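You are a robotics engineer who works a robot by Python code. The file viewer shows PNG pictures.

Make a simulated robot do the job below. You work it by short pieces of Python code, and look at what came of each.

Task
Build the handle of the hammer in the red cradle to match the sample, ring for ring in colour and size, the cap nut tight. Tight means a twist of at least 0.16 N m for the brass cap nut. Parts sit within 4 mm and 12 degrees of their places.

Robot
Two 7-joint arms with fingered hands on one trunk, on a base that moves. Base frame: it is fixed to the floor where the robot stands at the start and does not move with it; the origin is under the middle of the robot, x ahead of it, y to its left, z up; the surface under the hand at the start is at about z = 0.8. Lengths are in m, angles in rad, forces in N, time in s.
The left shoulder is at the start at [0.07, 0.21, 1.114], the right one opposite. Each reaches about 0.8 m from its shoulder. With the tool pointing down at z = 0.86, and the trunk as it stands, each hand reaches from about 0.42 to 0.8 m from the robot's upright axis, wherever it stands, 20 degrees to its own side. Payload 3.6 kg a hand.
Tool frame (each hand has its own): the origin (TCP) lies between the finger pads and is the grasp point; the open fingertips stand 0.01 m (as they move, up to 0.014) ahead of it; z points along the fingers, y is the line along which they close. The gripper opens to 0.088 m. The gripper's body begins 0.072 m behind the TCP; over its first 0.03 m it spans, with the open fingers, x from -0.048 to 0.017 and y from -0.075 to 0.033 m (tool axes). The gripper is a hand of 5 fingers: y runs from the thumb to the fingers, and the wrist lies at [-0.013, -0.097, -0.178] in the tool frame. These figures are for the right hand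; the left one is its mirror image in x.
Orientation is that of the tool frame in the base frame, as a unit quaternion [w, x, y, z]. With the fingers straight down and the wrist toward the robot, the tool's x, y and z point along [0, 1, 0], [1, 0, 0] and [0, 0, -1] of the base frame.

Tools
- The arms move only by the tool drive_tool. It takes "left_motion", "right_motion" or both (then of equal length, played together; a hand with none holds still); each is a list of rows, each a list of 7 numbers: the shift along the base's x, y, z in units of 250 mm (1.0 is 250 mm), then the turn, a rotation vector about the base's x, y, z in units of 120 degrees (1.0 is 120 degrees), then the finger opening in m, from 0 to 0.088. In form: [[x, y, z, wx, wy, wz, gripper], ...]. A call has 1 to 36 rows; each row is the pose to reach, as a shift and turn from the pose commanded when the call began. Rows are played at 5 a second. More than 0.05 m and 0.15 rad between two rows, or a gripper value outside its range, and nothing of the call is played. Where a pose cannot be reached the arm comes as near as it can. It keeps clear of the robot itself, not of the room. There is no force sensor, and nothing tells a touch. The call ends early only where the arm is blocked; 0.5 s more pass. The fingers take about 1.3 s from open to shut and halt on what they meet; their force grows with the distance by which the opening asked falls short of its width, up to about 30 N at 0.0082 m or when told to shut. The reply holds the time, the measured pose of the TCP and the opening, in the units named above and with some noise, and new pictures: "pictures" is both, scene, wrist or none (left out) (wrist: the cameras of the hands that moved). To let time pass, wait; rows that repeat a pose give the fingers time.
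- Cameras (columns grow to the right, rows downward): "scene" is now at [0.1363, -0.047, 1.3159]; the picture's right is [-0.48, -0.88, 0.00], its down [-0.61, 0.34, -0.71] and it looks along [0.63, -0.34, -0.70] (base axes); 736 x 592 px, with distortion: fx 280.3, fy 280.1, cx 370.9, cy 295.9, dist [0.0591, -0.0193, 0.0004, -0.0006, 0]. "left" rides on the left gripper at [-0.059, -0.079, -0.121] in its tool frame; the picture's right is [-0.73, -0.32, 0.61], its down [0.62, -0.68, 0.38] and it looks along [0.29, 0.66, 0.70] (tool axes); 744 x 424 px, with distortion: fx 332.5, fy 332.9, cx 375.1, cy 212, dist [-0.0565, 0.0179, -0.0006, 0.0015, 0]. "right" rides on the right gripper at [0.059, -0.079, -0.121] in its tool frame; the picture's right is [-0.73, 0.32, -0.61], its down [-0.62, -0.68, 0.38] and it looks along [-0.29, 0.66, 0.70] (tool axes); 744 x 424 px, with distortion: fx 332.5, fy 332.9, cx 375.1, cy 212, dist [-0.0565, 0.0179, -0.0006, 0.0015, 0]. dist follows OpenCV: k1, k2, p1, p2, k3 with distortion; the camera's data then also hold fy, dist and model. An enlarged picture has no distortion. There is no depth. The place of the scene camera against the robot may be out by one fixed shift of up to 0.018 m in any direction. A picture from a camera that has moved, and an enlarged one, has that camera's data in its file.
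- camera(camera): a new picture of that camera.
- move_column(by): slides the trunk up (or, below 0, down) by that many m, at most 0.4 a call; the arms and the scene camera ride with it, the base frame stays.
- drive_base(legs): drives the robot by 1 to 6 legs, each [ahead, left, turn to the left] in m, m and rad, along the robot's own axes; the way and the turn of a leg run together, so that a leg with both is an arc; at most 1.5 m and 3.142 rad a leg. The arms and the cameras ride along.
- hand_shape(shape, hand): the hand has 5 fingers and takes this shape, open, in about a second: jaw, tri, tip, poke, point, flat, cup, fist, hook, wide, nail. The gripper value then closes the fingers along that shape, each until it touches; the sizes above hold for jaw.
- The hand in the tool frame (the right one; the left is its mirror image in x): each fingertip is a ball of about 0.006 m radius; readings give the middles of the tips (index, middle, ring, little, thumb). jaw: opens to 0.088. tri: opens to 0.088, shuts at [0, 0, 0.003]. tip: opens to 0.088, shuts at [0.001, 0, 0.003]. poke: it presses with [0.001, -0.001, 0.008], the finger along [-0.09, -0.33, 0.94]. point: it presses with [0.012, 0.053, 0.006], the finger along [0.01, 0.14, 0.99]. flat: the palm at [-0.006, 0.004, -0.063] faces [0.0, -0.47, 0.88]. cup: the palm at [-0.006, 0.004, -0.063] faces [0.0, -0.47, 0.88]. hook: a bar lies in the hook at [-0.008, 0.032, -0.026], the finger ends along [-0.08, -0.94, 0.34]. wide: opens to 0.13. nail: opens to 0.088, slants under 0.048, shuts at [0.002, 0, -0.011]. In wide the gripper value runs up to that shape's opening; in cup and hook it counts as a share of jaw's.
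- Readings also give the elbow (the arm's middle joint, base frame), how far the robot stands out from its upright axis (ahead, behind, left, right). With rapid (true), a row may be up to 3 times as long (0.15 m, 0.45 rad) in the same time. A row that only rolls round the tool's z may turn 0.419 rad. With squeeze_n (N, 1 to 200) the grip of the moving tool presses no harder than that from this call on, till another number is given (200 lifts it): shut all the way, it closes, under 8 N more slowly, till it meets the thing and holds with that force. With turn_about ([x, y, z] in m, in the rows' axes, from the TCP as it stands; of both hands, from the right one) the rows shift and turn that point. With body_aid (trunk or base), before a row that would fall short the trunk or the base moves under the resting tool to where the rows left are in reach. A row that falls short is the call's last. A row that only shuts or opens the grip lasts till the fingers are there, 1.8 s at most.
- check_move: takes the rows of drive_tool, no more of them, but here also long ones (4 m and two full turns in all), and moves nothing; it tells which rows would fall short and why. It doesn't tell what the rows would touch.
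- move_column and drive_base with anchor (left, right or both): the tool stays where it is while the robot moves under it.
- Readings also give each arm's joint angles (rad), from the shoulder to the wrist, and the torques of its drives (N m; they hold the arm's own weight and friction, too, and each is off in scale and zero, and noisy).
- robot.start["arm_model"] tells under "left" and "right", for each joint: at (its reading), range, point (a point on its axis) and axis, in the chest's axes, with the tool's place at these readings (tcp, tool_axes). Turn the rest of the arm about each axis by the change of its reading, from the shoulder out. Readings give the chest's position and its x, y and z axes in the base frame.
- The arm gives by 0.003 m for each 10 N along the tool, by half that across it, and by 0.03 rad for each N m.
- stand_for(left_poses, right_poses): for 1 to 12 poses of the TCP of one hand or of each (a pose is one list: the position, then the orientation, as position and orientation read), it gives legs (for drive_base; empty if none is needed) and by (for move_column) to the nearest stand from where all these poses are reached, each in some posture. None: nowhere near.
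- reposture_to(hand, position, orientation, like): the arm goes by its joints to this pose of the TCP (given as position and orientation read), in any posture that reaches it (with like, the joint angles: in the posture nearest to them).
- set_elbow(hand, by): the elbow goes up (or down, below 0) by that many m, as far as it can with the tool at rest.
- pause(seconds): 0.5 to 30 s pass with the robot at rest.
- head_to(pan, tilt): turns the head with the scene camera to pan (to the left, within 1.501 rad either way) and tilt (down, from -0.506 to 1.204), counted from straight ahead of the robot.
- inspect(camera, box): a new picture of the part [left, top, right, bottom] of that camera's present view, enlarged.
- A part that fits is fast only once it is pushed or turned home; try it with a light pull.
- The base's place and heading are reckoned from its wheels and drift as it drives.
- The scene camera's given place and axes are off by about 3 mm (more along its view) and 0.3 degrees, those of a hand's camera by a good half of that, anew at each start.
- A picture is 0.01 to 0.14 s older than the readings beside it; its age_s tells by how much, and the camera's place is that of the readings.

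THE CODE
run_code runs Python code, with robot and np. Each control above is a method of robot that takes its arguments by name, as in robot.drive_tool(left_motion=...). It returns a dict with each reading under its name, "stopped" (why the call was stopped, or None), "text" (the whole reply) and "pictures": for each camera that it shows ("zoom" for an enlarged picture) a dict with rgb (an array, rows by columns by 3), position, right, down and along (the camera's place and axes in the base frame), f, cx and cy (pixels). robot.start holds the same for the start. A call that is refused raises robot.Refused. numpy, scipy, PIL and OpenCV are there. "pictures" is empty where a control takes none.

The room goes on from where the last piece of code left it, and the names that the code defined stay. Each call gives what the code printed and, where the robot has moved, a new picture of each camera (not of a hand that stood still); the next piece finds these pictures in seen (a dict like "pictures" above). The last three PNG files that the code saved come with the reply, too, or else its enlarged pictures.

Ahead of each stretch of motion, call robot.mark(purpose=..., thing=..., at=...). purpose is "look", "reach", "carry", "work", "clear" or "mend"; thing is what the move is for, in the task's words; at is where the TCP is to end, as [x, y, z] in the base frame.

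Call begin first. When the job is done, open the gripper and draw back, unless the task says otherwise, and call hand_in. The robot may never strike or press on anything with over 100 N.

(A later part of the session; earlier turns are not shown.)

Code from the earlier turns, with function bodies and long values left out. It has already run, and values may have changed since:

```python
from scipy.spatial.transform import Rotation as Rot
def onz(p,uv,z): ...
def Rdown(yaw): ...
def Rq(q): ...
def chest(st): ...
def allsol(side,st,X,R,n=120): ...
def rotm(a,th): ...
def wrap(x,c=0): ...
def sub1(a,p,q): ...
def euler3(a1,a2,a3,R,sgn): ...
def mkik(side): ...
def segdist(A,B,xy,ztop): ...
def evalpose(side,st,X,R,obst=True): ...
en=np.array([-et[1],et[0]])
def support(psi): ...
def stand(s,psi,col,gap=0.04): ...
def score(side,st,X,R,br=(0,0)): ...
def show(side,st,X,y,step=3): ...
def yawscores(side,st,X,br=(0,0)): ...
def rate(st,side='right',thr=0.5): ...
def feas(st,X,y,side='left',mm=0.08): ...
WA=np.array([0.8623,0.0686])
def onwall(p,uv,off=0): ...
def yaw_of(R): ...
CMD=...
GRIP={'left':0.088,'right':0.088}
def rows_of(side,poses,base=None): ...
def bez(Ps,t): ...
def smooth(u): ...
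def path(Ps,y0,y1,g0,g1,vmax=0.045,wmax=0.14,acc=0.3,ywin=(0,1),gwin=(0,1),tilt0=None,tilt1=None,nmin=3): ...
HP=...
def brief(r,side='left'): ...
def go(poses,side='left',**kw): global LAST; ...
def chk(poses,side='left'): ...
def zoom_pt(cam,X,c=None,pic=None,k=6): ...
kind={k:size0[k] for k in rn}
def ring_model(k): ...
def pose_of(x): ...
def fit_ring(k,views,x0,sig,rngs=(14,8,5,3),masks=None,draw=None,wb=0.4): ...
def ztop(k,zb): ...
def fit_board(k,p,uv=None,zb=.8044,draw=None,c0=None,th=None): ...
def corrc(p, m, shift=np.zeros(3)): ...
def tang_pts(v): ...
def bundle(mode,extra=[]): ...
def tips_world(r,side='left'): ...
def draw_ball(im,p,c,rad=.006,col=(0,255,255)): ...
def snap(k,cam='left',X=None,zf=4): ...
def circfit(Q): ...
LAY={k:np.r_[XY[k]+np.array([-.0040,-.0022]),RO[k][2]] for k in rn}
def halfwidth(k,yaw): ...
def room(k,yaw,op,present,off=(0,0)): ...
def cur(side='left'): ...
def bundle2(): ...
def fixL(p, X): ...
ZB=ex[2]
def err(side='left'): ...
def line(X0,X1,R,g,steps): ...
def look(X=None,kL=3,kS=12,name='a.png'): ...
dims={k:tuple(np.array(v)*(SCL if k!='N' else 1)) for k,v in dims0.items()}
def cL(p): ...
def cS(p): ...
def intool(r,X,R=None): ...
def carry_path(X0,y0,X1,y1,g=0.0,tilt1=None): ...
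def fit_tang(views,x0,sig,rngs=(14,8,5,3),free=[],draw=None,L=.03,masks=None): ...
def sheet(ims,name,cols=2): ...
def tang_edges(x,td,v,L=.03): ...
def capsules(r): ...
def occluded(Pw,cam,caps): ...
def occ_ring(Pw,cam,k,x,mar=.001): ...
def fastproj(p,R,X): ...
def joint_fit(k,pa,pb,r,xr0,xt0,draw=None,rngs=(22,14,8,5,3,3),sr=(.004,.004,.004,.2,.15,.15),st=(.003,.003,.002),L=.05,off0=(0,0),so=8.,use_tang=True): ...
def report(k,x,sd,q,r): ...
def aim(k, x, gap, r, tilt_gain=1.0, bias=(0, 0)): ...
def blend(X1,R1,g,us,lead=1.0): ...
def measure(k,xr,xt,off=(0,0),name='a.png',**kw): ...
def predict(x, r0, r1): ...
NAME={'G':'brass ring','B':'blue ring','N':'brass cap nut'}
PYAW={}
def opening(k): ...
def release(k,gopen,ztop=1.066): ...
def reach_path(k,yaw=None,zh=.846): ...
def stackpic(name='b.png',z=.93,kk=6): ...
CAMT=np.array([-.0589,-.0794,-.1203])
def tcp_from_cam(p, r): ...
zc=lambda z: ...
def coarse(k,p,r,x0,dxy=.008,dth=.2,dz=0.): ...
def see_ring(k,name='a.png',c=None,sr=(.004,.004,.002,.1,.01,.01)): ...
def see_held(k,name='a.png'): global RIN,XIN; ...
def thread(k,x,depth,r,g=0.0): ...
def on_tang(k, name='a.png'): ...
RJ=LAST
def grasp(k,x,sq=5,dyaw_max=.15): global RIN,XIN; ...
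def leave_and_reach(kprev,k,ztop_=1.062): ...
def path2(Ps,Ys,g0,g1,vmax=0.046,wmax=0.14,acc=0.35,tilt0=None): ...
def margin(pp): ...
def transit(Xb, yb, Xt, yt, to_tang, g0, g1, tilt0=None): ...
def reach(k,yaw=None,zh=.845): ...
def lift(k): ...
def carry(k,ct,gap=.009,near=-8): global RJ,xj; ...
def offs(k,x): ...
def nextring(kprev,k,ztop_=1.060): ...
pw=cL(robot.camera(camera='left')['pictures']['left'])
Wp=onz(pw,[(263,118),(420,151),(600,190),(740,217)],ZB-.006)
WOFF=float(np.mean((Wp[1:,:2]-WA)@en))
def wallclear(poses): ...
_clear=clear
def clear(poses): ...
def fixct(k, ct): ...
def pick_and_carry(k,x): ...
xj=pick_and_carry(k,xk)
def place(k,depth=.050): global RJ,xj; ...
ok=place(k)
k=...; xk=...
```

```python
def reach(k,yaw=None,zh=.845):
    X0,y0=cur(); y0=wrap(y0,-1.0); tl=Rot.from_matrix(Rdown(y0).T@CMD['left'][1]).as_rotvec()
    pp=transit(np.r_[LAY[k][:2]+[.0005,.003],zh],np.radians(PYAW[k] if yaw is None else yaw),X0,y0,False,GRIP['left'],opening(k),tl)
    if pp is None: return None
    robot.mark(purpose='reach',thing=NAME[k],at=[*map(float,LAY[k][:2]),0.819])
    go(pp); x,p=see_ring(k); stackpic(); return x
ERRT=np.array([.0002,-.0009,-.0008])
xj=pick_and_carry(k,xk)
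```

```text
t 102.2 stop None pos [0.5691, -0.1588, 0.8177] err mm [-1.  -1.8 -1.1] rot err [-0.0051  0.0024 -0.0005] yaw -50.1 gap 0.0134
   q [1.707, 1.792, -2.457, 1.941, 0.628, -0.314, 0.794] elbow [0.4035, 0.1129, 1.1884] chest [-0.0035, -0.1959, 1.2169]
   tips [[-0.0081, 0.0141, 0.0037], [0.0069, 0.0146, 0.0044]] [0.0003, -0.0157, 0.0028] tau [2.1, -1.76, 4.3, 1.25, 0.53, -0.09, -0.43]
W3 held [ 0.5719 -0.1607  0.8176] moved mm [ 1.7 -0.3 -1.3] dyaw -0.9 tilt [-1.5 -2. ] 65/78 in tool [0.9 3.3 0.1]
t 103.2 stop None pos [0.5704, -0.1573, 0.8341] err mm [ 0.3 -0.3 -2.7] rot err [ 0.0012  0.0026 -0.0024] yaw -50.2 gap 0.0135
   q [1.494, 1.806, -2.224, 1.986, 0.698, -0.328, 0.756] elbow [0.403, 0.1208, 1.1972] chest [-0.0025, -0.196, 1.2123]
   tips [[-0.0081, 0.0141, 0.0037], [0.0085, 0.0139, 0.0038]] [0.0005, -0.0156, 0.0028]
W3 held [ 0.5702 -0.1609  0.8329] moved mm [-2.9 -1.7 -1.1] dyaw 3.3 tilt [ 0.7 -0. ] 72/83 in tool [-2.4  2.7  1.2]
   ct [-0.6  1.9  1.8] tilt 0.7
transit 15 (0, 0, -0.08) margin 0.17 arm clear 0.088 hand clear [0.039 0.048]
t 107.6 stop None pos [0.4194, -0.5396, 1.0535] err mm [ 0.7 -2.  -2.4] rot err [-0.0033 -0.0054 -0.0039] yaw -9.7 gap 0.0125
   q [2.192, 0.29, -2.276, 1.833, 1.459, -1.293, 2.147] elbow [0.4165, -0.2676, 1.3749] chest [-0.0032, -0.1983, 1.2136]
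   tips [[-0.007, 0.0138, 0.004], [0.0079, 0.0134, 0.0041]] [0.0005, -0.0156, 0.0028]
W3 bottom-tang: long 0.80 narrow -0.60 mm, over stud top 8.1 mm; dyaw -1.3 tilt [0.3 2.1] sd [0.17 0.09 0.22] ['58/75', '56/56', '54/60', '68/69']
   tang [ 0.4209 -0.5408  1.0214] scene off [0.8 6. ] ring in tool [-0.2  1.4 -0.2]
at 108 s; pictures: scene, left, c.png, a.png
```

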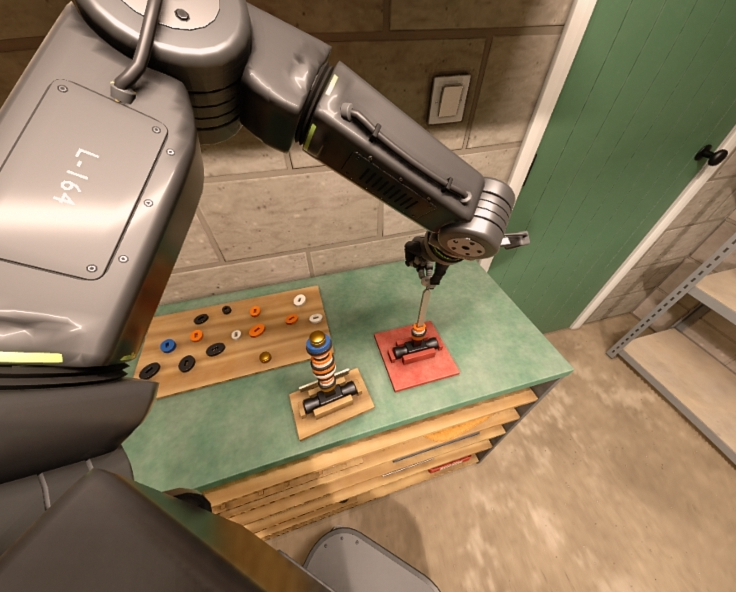

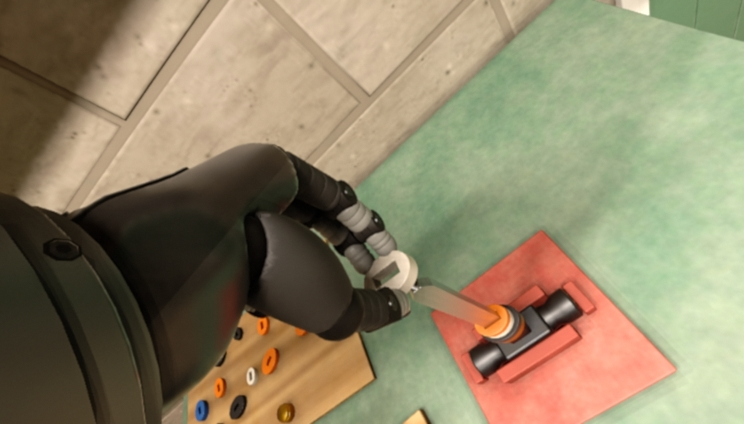

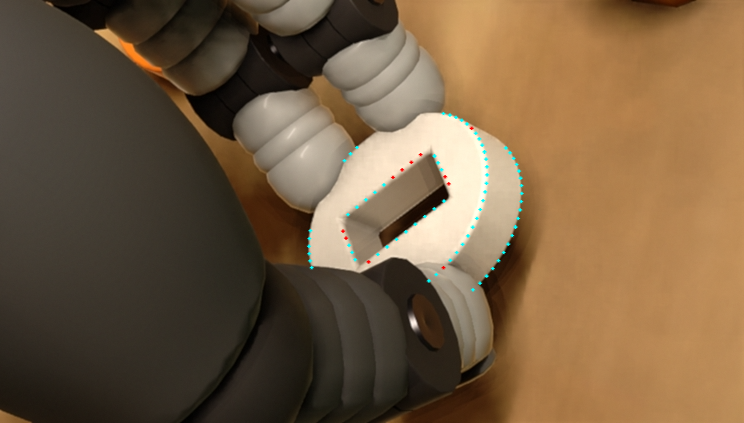

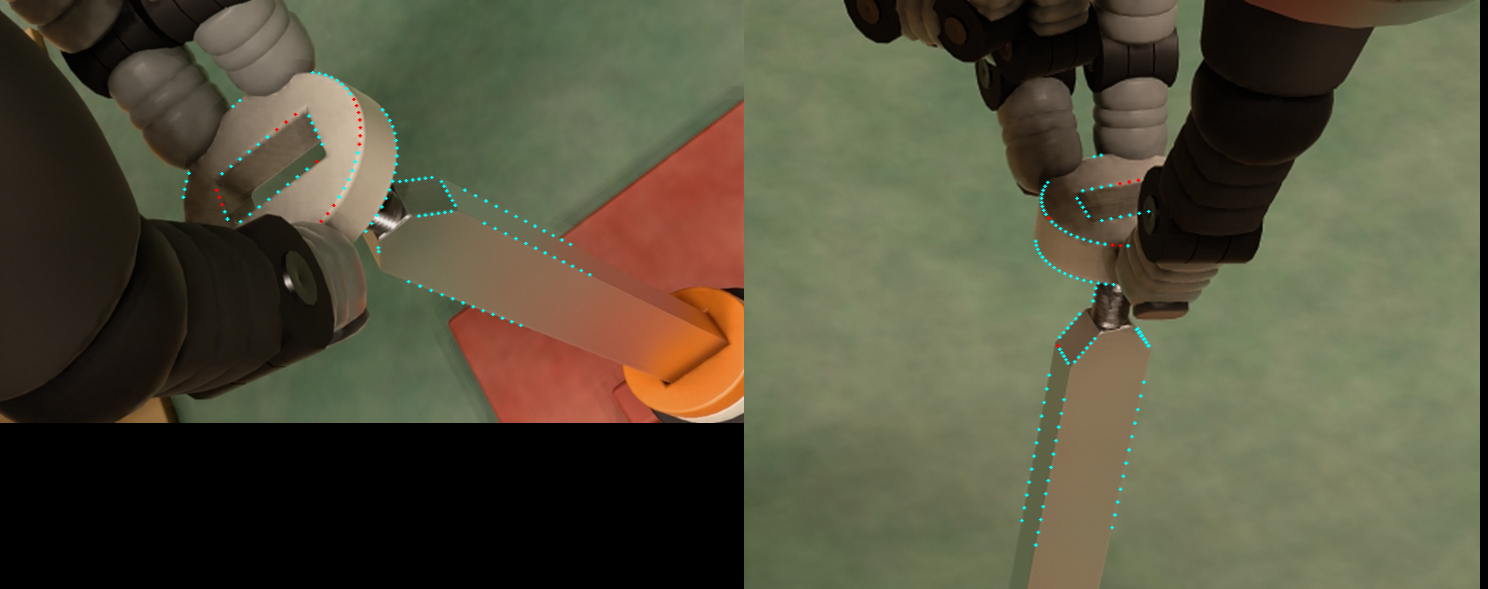

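```python
ok=place(k); print(ok)
if ok: kp,k=k,'K4'; xk=nextring(kp,k)
```

```text
t 110.0 stop None pos [0.4186, -0.54, 0.997] err mm [-0.6 -1.5 -0.8] rot err [-0.0032 -0.0054 -0.0008] yaw -8.3 gap 0.0124
   q [2.079, 0.244, -2.33, 1.81, 1.372, -1.251, 2.26] elbow [0.4182, -0.2914, 1.345] chest [-0.0033, -0.1985, 1.2132]
   tips [[-0.0065, 0.0128, 0.0043], [0.0079, 0.0134, 0.0041]] [0.0005, -0.0156, 0.0028] dtau [-0.36 -0.28 -0.84 -0.04 -0.03 -0.02  0.02]
W3 bottom-tang: long 0.36 narrow -0.13 mm, over stud top -48.3 mm; dyaw 1.4 tilt [0.9 2.9] sd [0.23 0.12 0.34] ['47/64', '48/58', '46/60', '57/64']
   tang [ 0.4198 -0.5394  1.0213] scene off [ 3.7 -2.3] ring in tool [ 1.   1.4 -0.2]
True
t 112.6 stop None pos [0.4205, -0.5398, 1.0571] err mm [ 1.3 -1.3 -2.9] rot err [-0.0045 -0.0039 -0.0008] yaw -8.3 gap 0.0336
   q [2.201, 0.278, -2.278, 1.81, 1.489, -1.302, 2.145] elbow [0.4141, -0.2695, 1.3759] chest [-0.0032, -0.1984, 1.2133]
transit 18 (0.05, 30, -0.08) margin 0.19 arm clear 0.142 hand clear [0.108 0.027]
t 117.5 stop None pos [0.741, -0.073, 0.8425] err mm [ 0.  -0.7 -2.5] rot err [-0.0011 -0.0017 -0.0015] yaw 26.0 gap 0.0379
   q [1.669, 1.501, -2.321, 1.47, 0.827, -0.892, 1.794] elbow [0.4655, 0.0442, 1.1957] chest [-0.002, -0.1974, 1.2115]
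K4 seen [ 0.742  -0.0735  0.8188] vs plan mm [ 1.6  1.8 -0.6] dyaw 2.6 tilt [-0.  0.] 97/115 in tool [-0.9  0.7 23.7]
at 118 s; pictures: scene, left, c.png, a.png, b.png
```

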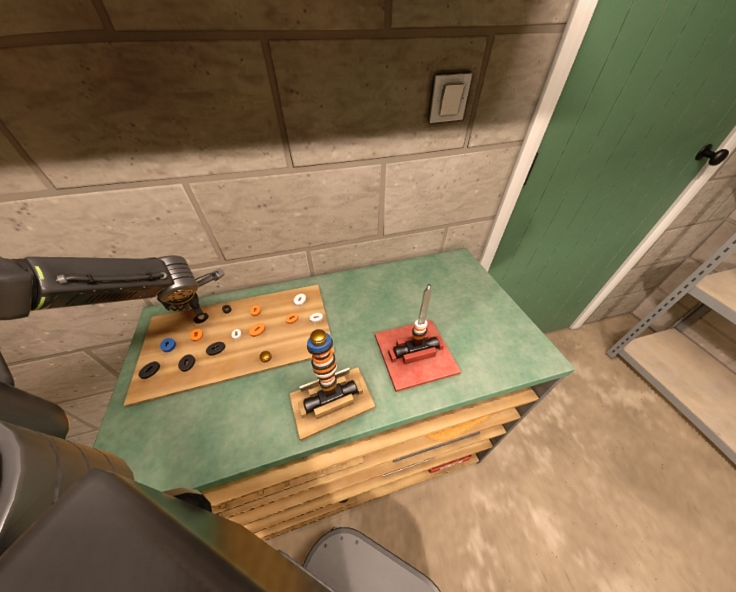

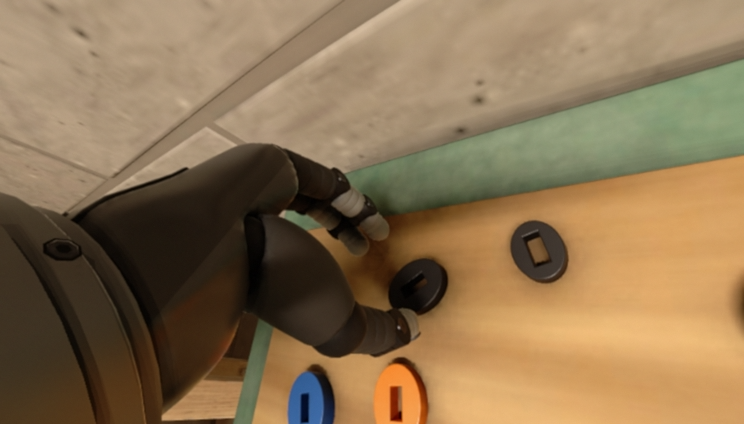

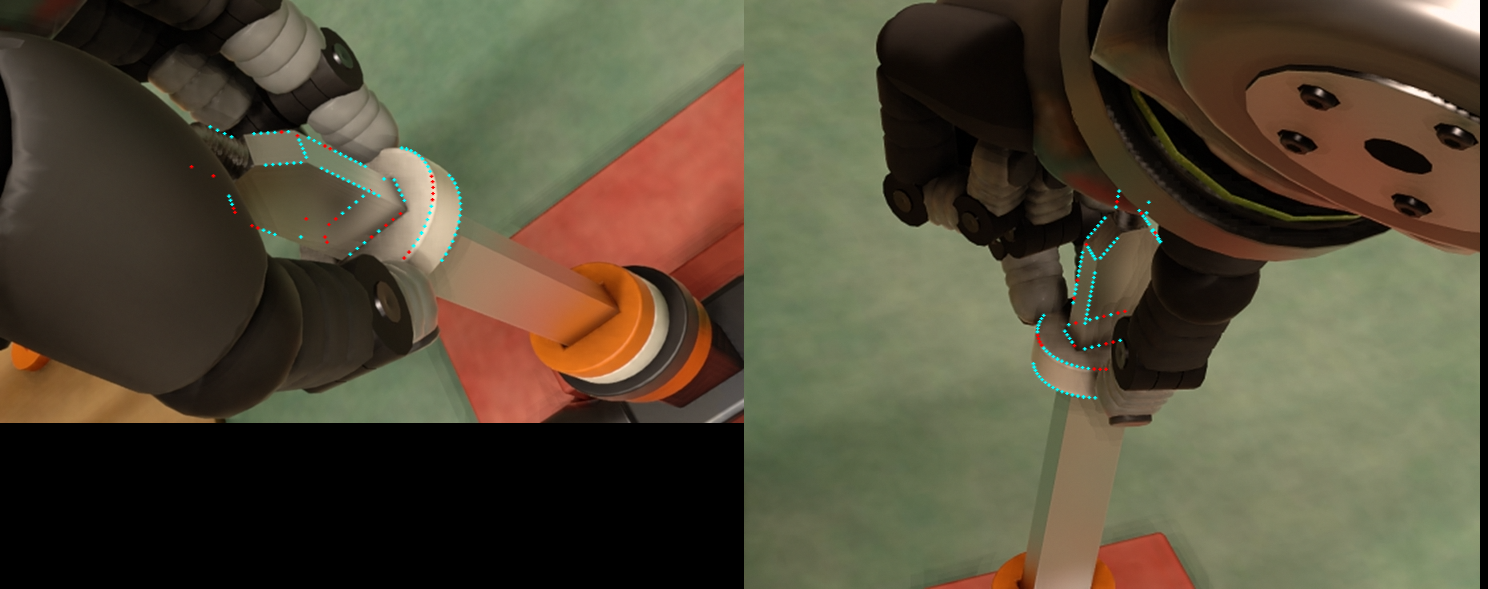

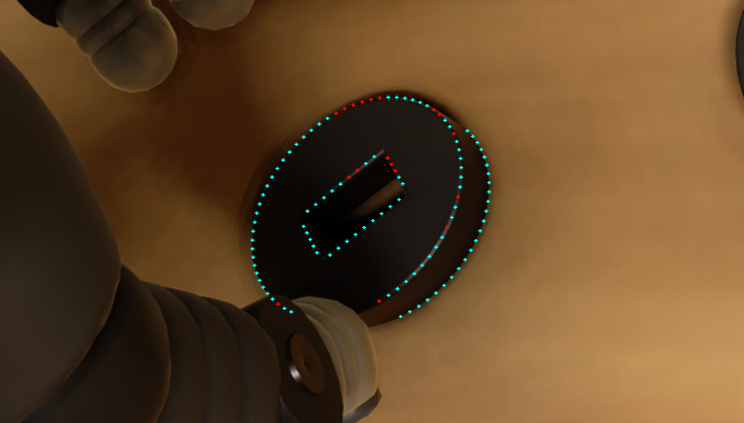

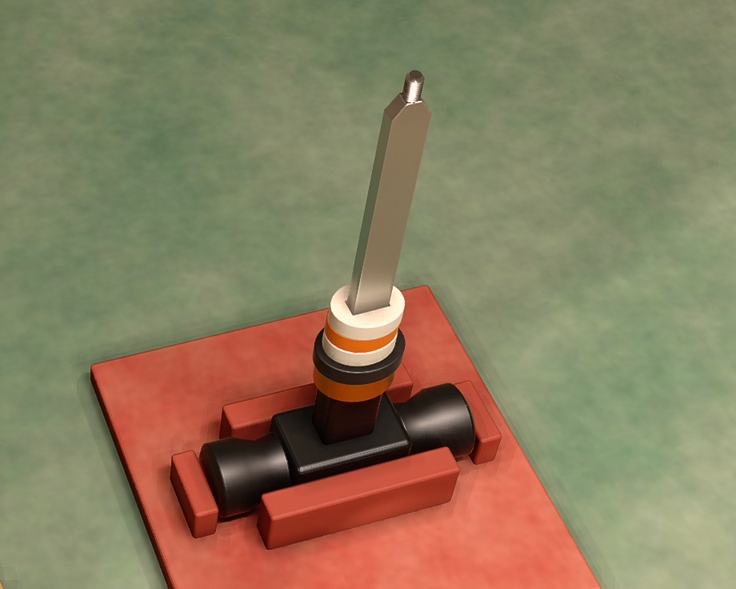

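```python
XT=np.array([.4199,-.5401,1.0214]); SOFF=np.array([1.,1.])
xj=pick_and_carry(k,xk)
```

```text
t 119.7 stop None pos [0.7416, -0.0741, 0.8184] err mm [-0.5 -1.2 -0.2] rot err [ 0.0027  0.0007 -0.005 ] yaw 28.5 gap 0.0241
   q [1.52, 1.422, -2.265, 1.396, 0.841, -0.852, 1.894] elbow [0.4749, 0.0294, 1.1894] chest [-0.0023, -0.1973, 1.211]
   tips [[-0.0071, 0.0172, 0.0028], [0.0069, 0.0177, 0.0044]] [0.0005, -0.0188, 0.002] tau [7.43, 0.21, 4.41, 1.08, 0.79, 0.15, -0.41]
K4 held [ 0.7436 -0.0721  0.8187] moved mm [ 1.6  1.4 -0. ] dyaw 0.1 tilt [-2.   1.9] 71/84 in tool [ 0.8  2.7 -0.3]
t 120.8 stop None pos [0.7416, -0.0746, 0.8343] err mm [-0.5 -1.7 -2.3] rot err [-0.0017  0.001  -0.004 ] yaw 28.6 gap 0.0216
   q [1.559, 1.468, -2.232, 1.438, 0.845, -0.904, 1.84] elbow [0.4676, 0.0392, 1.1909] chest [-0.0019, -0.1974, 1.211]
   tips [[-0.0069, 0.0174, 0.003], [0.0072, 0.0164, 0.0025]] [0.0006, -0.0175, 0.003]
K4 held [ 0.742  -0.0706  0.8349] moved mm [-1.6  1.9  0.3] dyaw -1.2 tilt [1.9 2.5] 55/72 in tool [ 3.3  2.2 -0.6]
   ct [1.4 2.6 1.5] tilt 3.1
transit 18 (0.05, 30, -0.08) margin 0.16 arm clear 0.134 hand clear [0.1   0.049]
t 125.9 stop None pos [0.4181, -0.5414, 1.0548] err mm [ 0.2 -1.6 -0.7] rot err [ 0.0002  0.0028 -0.0021] yaw -6.6 gap 0.0226
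   q [2.234, 0.232, -2.325, 1.794, 1.55, -1.264, 2.162] elbow [0.4013, -0.2736, 1.3809] chest [-0.0034, -0.1975, 1.2107]
   tips [[-0.0069, 0.0174, 0.003], [0.0072, 0.0164, 0.0025]] [-0.0001, -0.0164, 0.0026]
K4 bottom-tang: long -0.69 narrow -0.26 mm, over stud top 9.9 mm; dyaw 1.7 tilt [2.4 3. ] sd [0.16 0.09 0.21] ['64/75', '51/51', '57/67', '76/79']
   tang [ 0.4196 -0.5407  1.0208] scene off [-1.7 -1.8] ring in tool [-0.1  1.6 -0.1]
at 126 s; pictures: scene, left, c.png, a.png
```

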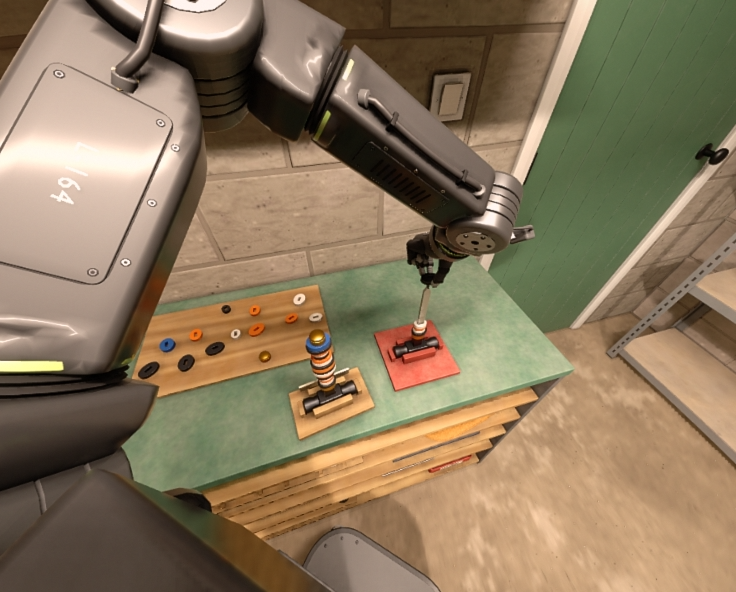

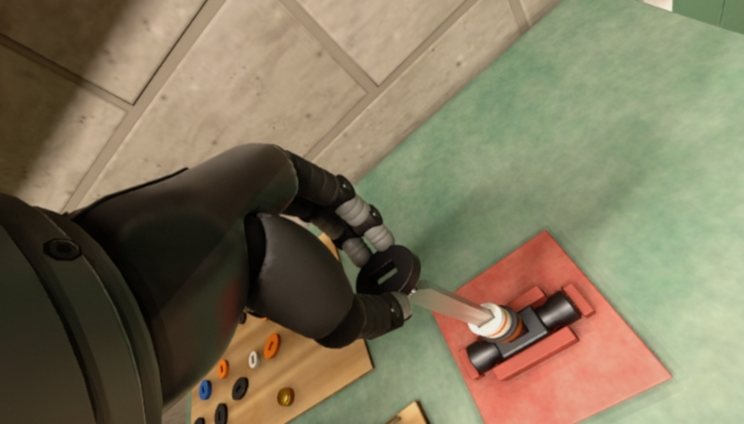

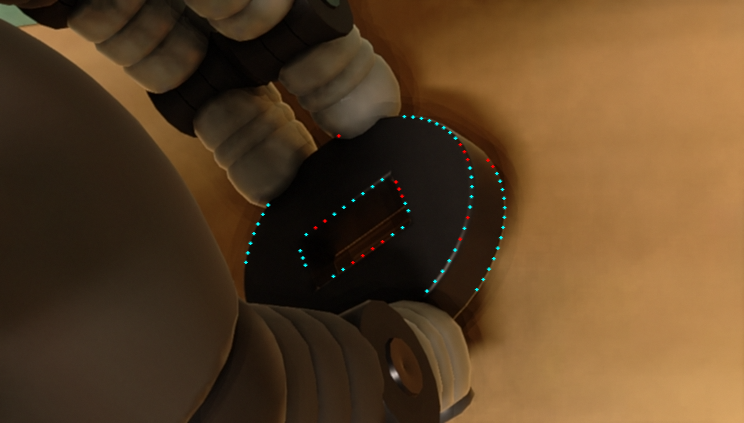

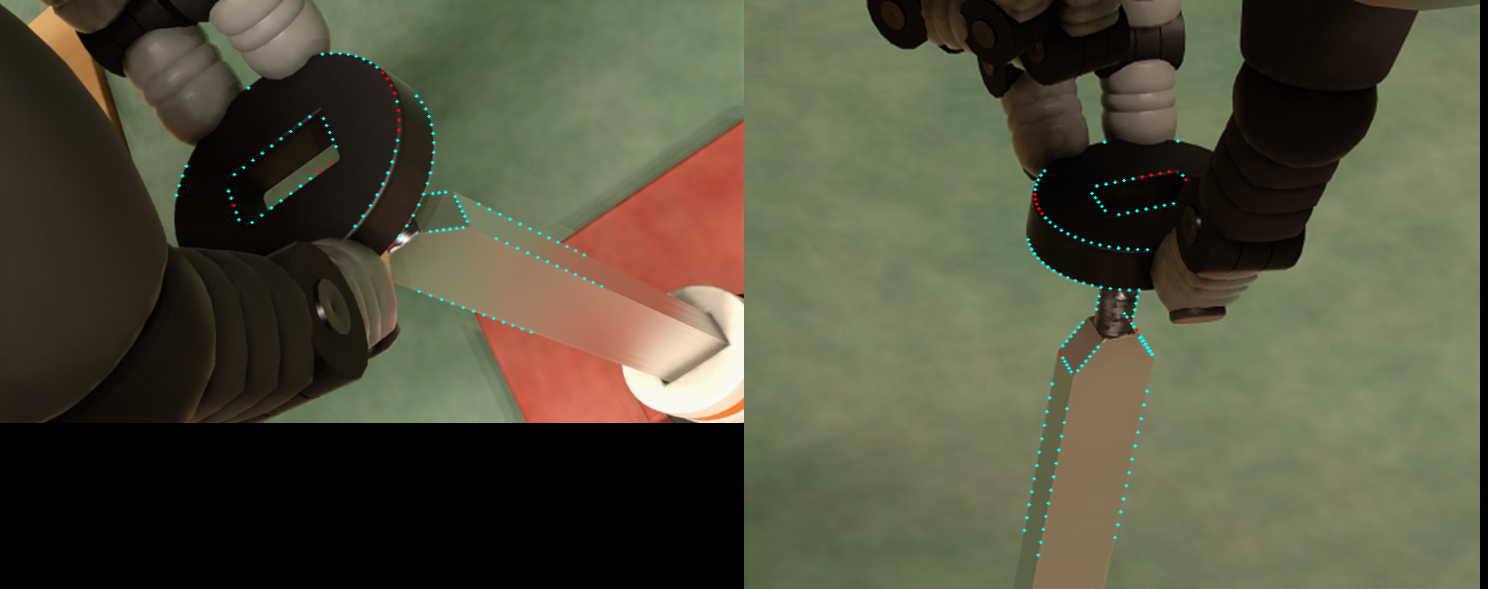

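```python
ok=place(k); print(ok)
if ok: kp,k=k,'O5'; xk=nextring(kp,k)
```

```text
t 128.5 stop None pos [0.4186, -0.5414, 0.9942] err mm [ 0.3 -2.3 -1.4] rot err [0.0015 0.0013 0.001 ] yaw -8.2 gap 0.0229
   q [2.091, 0.229, -2.346, 1.799, 1.398, -1.234, 2.255] elbow [0.4174, -0.2952, 1.3494] chest [-0.0036, -0.199, 1.2112]
   tips [[-0.0075, 0.0157, 0.0033], [0.0072, 0.0164, 0.0025]] [0.0002, -0.0177, 0.0025] dtau [ 0.26 -0.8  -0.35 -0.03 -0.04 -0.07  0.04]
K4 bottom-tang: long 0.20 narrow -0.07 mm, over stud top -49.7 mm; dyaw -0.9 tilt [3.2 2.5] sd [0.21 0.12 0.33] ['70/78', '57/61', '60/68', '60/65']
   tang [ 0.4197 -0.5406  1.0213] scene off [-1.6 -0.6] ring in tool [ 0.7  1.3 -1.6]
True
t 131.1 stop None pos [0.418, -0.5394, 1.0571] err mm [-0.3 -0.3 -2.9] rot err [0.    0.    0.001] yaw -8.2 gap 0.0368
   q [2.213, 0.269, -2.283, 1.808, 1.511, -1.297, 2.142] elbow [0.4112, -0.2688, 1.3763] chest [-0.0036, -0.1988, 1.2108]
transit 14 (0.1, 30, -0.08) margin 0.16 arm clear 0.082 hand clear [0.094 0.029]
t 135.0 stop None pos [0.6427, -0.288, 0.8442] err mm [ 0.3 -0.2 -0.8] rot err [-0.0028 -0.0005 -0.0013] yaw 21.9 gap 0.0368
   q [1.644, 1.045, -2.3, 1.698, 0.871, -1.23, 2.239] elbow [0.5068, -0.0825, 1.2019] chest [-0.001, -0.1973, 1.2122]
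O5 seen [ 0.6431 -0.2884  0.8187] vs plan mm [ 1.2  2.4 -0.7] dyaw 0.5 tilt [0.1 0. ] 108/115 in tool [-0.5  0.2 25.5]
at 135 s; pictures: scene, left, c.png, a.png, b.png
```

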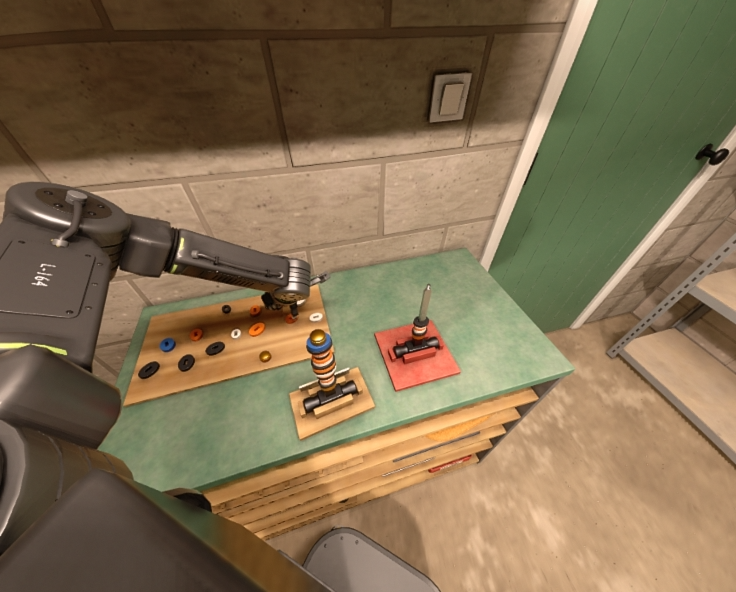

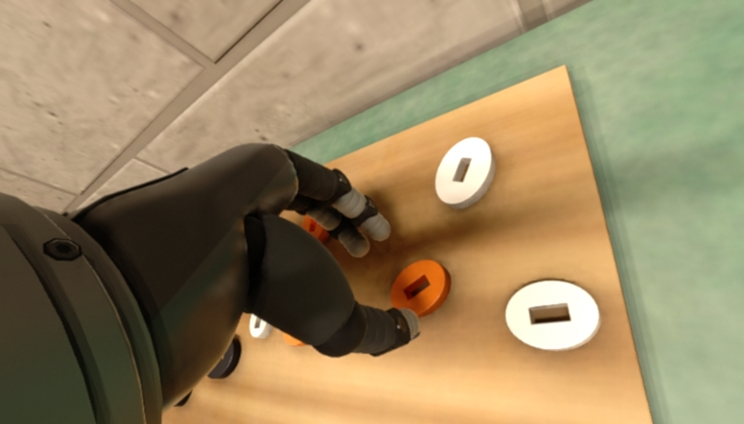

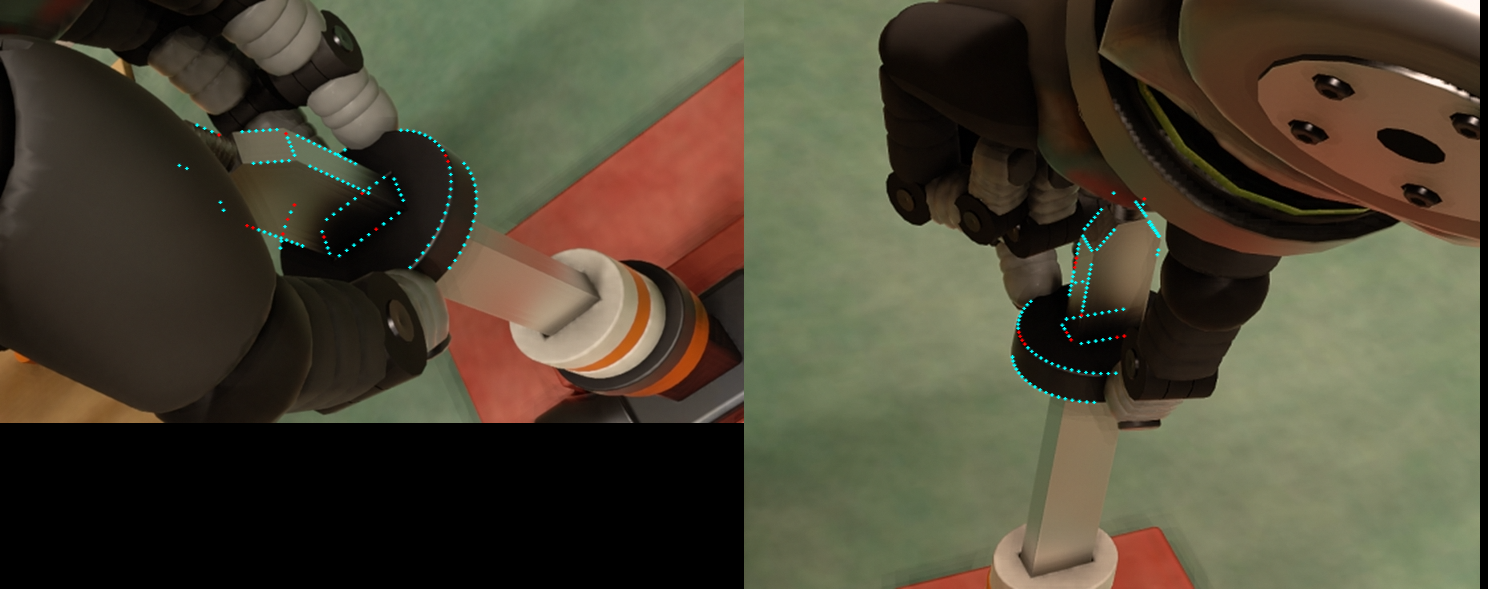

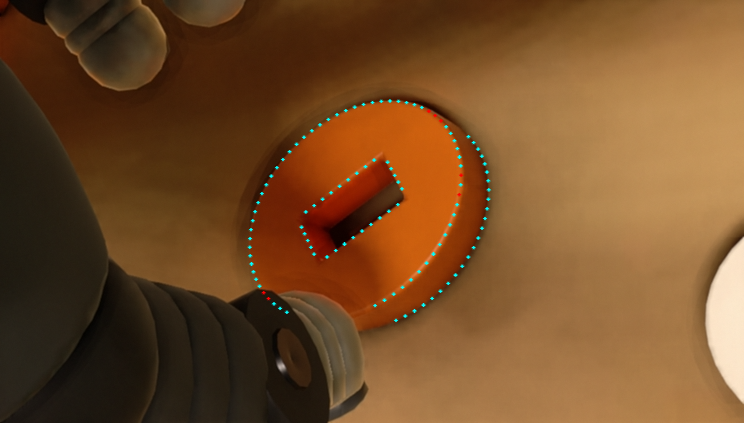

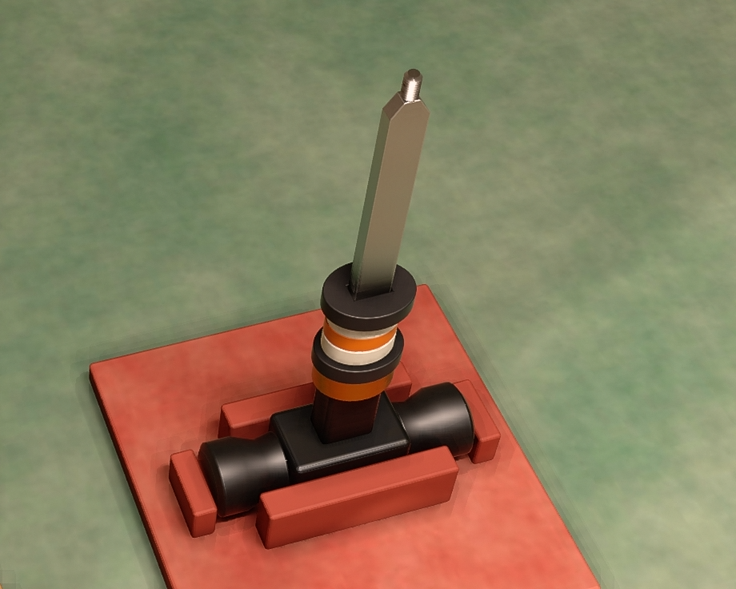

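```python
xj=pick_and_carry(k,xk)
```

```text
t 137.0 stop None pos [0.6434, -0.2915, 0.8183] err mm [ 0.4 -2.8  0.7] rot err [ 0.      0.     -0.0002] yaw 22.6 gap 0.022
   q [1.51, 1.009, -2.224, 1.614, 0.836, -1.203, 2.262] elbow [0.5093, -0.0921, 1.1874] chest [-0.0043, -0.1967, 1.2146]
   tips [[-0.0076, 0.016, 0.0031], [0.0072, 0.0159, 0.0044]] [0.0008, -0.0205, 0.0024] tau [10.38, -0.14, 4.29, 0.06, 0.44, -0.02, -0.42]
O5 held [ 0.6436 -0.2889  0.8185] moved mm [ 0.5 -0.5 -0.2] dyaw 2.5 tilt [1.8 0.5] 73/86 in tool [ 2.3  1.2 -0.2]
t 138.1 stop None pos [0.6425, -0.2899, 0.8333] err mm [-0.5 -1.2 -2.3] rot err [ 0.0017 -0.0011 -0.0002] yaw 22.6 gap 0.0188
   q [1.545, 1.038, -2.211, 1.658, 0.841, -1.241, 2.239] elbow [0.5095, -0.0861, 1.1935] chest [-0.0016, -0.1975, 1.2146]
   tips [[-0.0082, 0.0158, 0.0046], [0.007, 0.0152, 0.0038]] [-0.0002, -0.0193, 0.0028]
O5 held [ 0.6433 -0.2898  0.8333] moved mm [ 0.6 -2.5 -0.2] dyaw 0.4 tilt [-0.8  2.2] 69/82 in tool [-0.2  0.8 -0. ]
   ct [-0.1  0.2  1. ] tilt 2.4
transit 15 (0.15, 15, -0.08) margin 0.17 arm clear 0.083 hand clear [0.095 0.045]
t 142.3 stop None pos [0.4229, -0.5387, 1.055] err mm [ 2.6  0.  -0.4] rot err [-0.0013  0.0015 -0.0034] yaw -10.6 gap 0.0187
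   q [2.204, 0.298, -2.279, 1.829, 1.47, -1.281, 2.117] elbow [0.4169, -0.2652, 1.3759] chest [-0.0027, -0.1978, 1.2114]
   tips [[-0.0081, 0.0153, 0.0037], [0.007, 0.0152, 0.0038]] [0.0014, -0.0188, 0.0028]
O5 bottom-tang: long 1.93 narrow 0.91 mm, over stud top 9.3 mm; dyaw -3.0 tilt [-0.8  4. ] sd [0.16 0.09 0.2 ] ['72/81', '63/64', '54/61', '71/72']
   tang [ 0.4194 -0.5398  1.0211] scene off [ 2.  -3.5] ring in tool [ 0.5 -1.9  0.5]
at 142 s; pictures: scene, left, c.png, a.png
```

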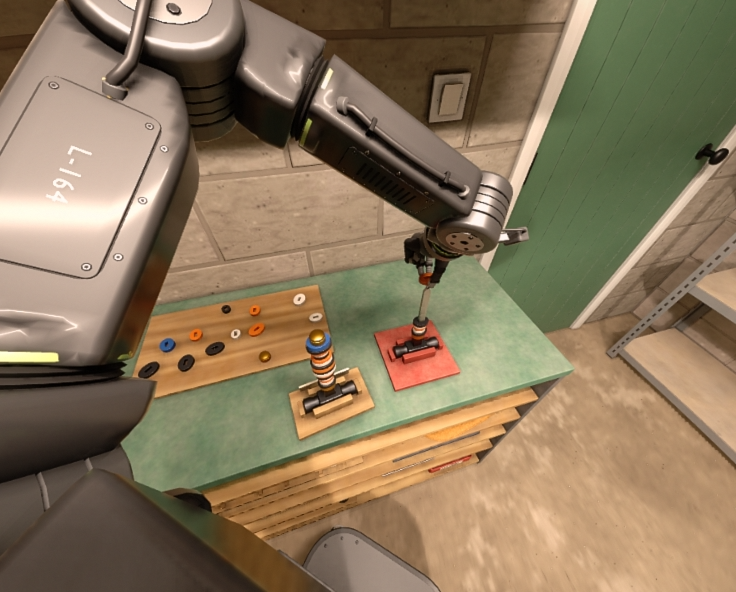

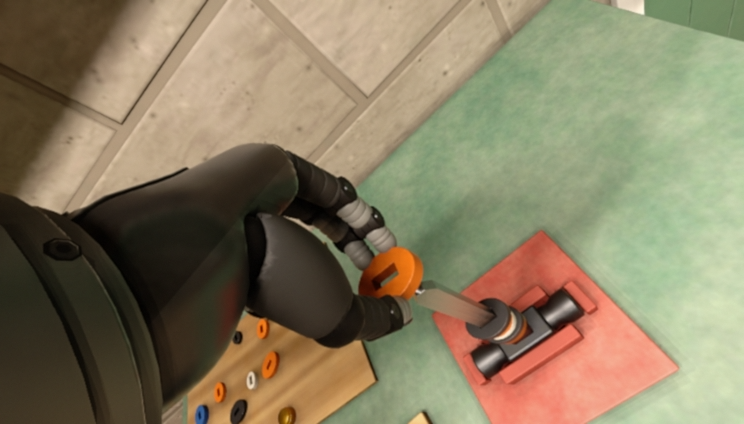

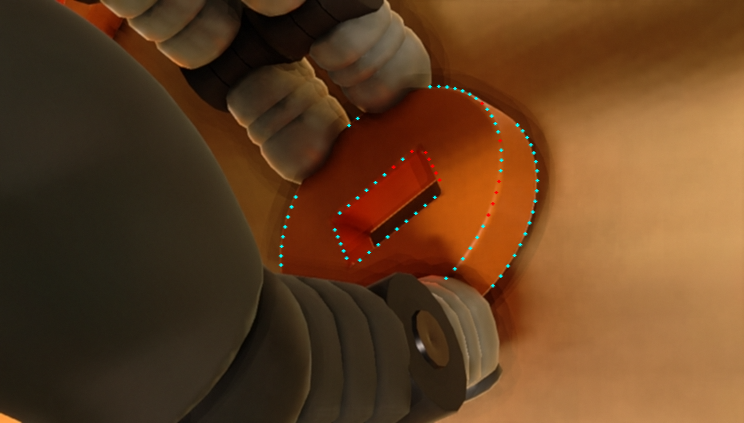

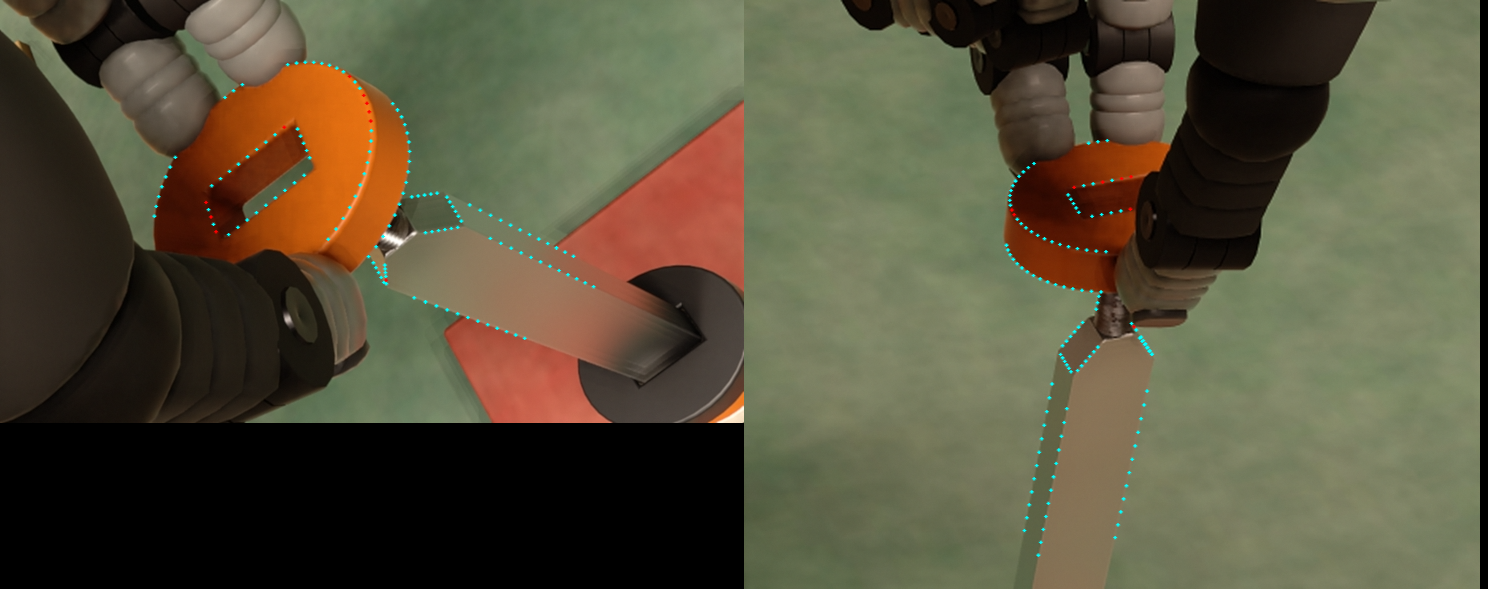

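```python
ok=place(k); print(ok)
if ok: kp,k=k,'W4'; xk=nextring(kp,k)
```

```text
t 143.5 stop None pos [0.4201, -0.5401, 1.0473] err mm [ 0.9  0.3 -1.3] rot err [ 0.0015  0.0013 -0.0043] yaw -7.7 gap 0.0187
   q [2.222, 0.239, -2.334, 1.803, 1.525, -1.248, 2.161] elbow [0.4059, -0.2754, 1.3781] chest [-0.0027, -0.1979, 1.2113]
O5 bottom-tang: long -0.08 narrow -0.06 mm, over stud top 2.4 mm; dyaw -0.3 tilt [-0.5  3.2] sd [0.16 0.1  0.25] ['70/81', '43/43', '58/64', '52/52']
   tang [ 0.4191 -0.5397  1.0211] scene off [ 1.5 -3.5] ring in tool [ 0.3 -0.7 -0.4]
t 145.9 stop None pos [0.4199, -0.5407, 0.9956] err mm [ 0.7 -0.4 -0.7] rot err [ 0.0043  0.0011 -0.0006] yaw -7.2 gap 0.0191
   q [2.094, 0.225, -2.346, 1.791, 1.412, -1.239, 2.255] elbow [0.4136, -0.2935, 1.3452] chest [-0.0027, -0.198, 1.2112]
   tips [[-0.0076, 0.015, 0.0029], [0.0087, 0.0155, 0.0034]] [0.0014, -0.0188, 0.0028] dtau [-0.01  0.58  0.13  0.83  0.06 -0.08  0.09]
O5 bottom-tang: long -0.18 narrow 0.06 mm, over stud top -48.9 mm; dyaw 0.5 tilt [0.2 3.4] sd [0.2  0.11 0.31] ['63/82', '57/59', '53/64', '62/68']
   tang [ 0.4202 -0.5406  1.0213] scene off [0.2 2.3] ring in tool [-0.1  0.8 -0.9]
True
t 148.5 stop None pos [0.4207, -0.542, 1.059] err mm [ 1.5 -1.7 -1. ] rot err [ 0.003   0.0026 -0.0035] yaw -7.4 gap 0.0374
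   q [2.234, 0.243, -2.316, 1.787, 1.546, -1.271, 2.136] elbow [0.403, -0.2722, 1.3816] chest [-0.0028, -0.198, 1.2114]
transit 18 (0.1, 45, -0.08) margin 0.11 arm clear 0.109 hand clear [0.129 0.027]
t 153.5 stop None pos [0.7019, -0.3255, 0.8437] err mm [ 0.2 -1.6 -1.3] rot err [ 0.0014 -0.0025 -0.001 ] yaw 57.6 gap 0.0412
   q [1.492, 0.696, -2.183, 1.0, 1.354, -1.382, 2.32] elbow [0.4984, -0.1938, 1.1793] chest [-0.0022, -0.1973, 1.2108]
W4 seen [ 0.7025 -0.3257  0.8193] vs plan mm [ 1.2  1.2 -0.1] dyaw 1.9 tilt [0.  0.2] 99/115 in tool [-0.5  0.1 24.4]
at 154 s; pictures: scene, left, c.png, a.png, b.png
```

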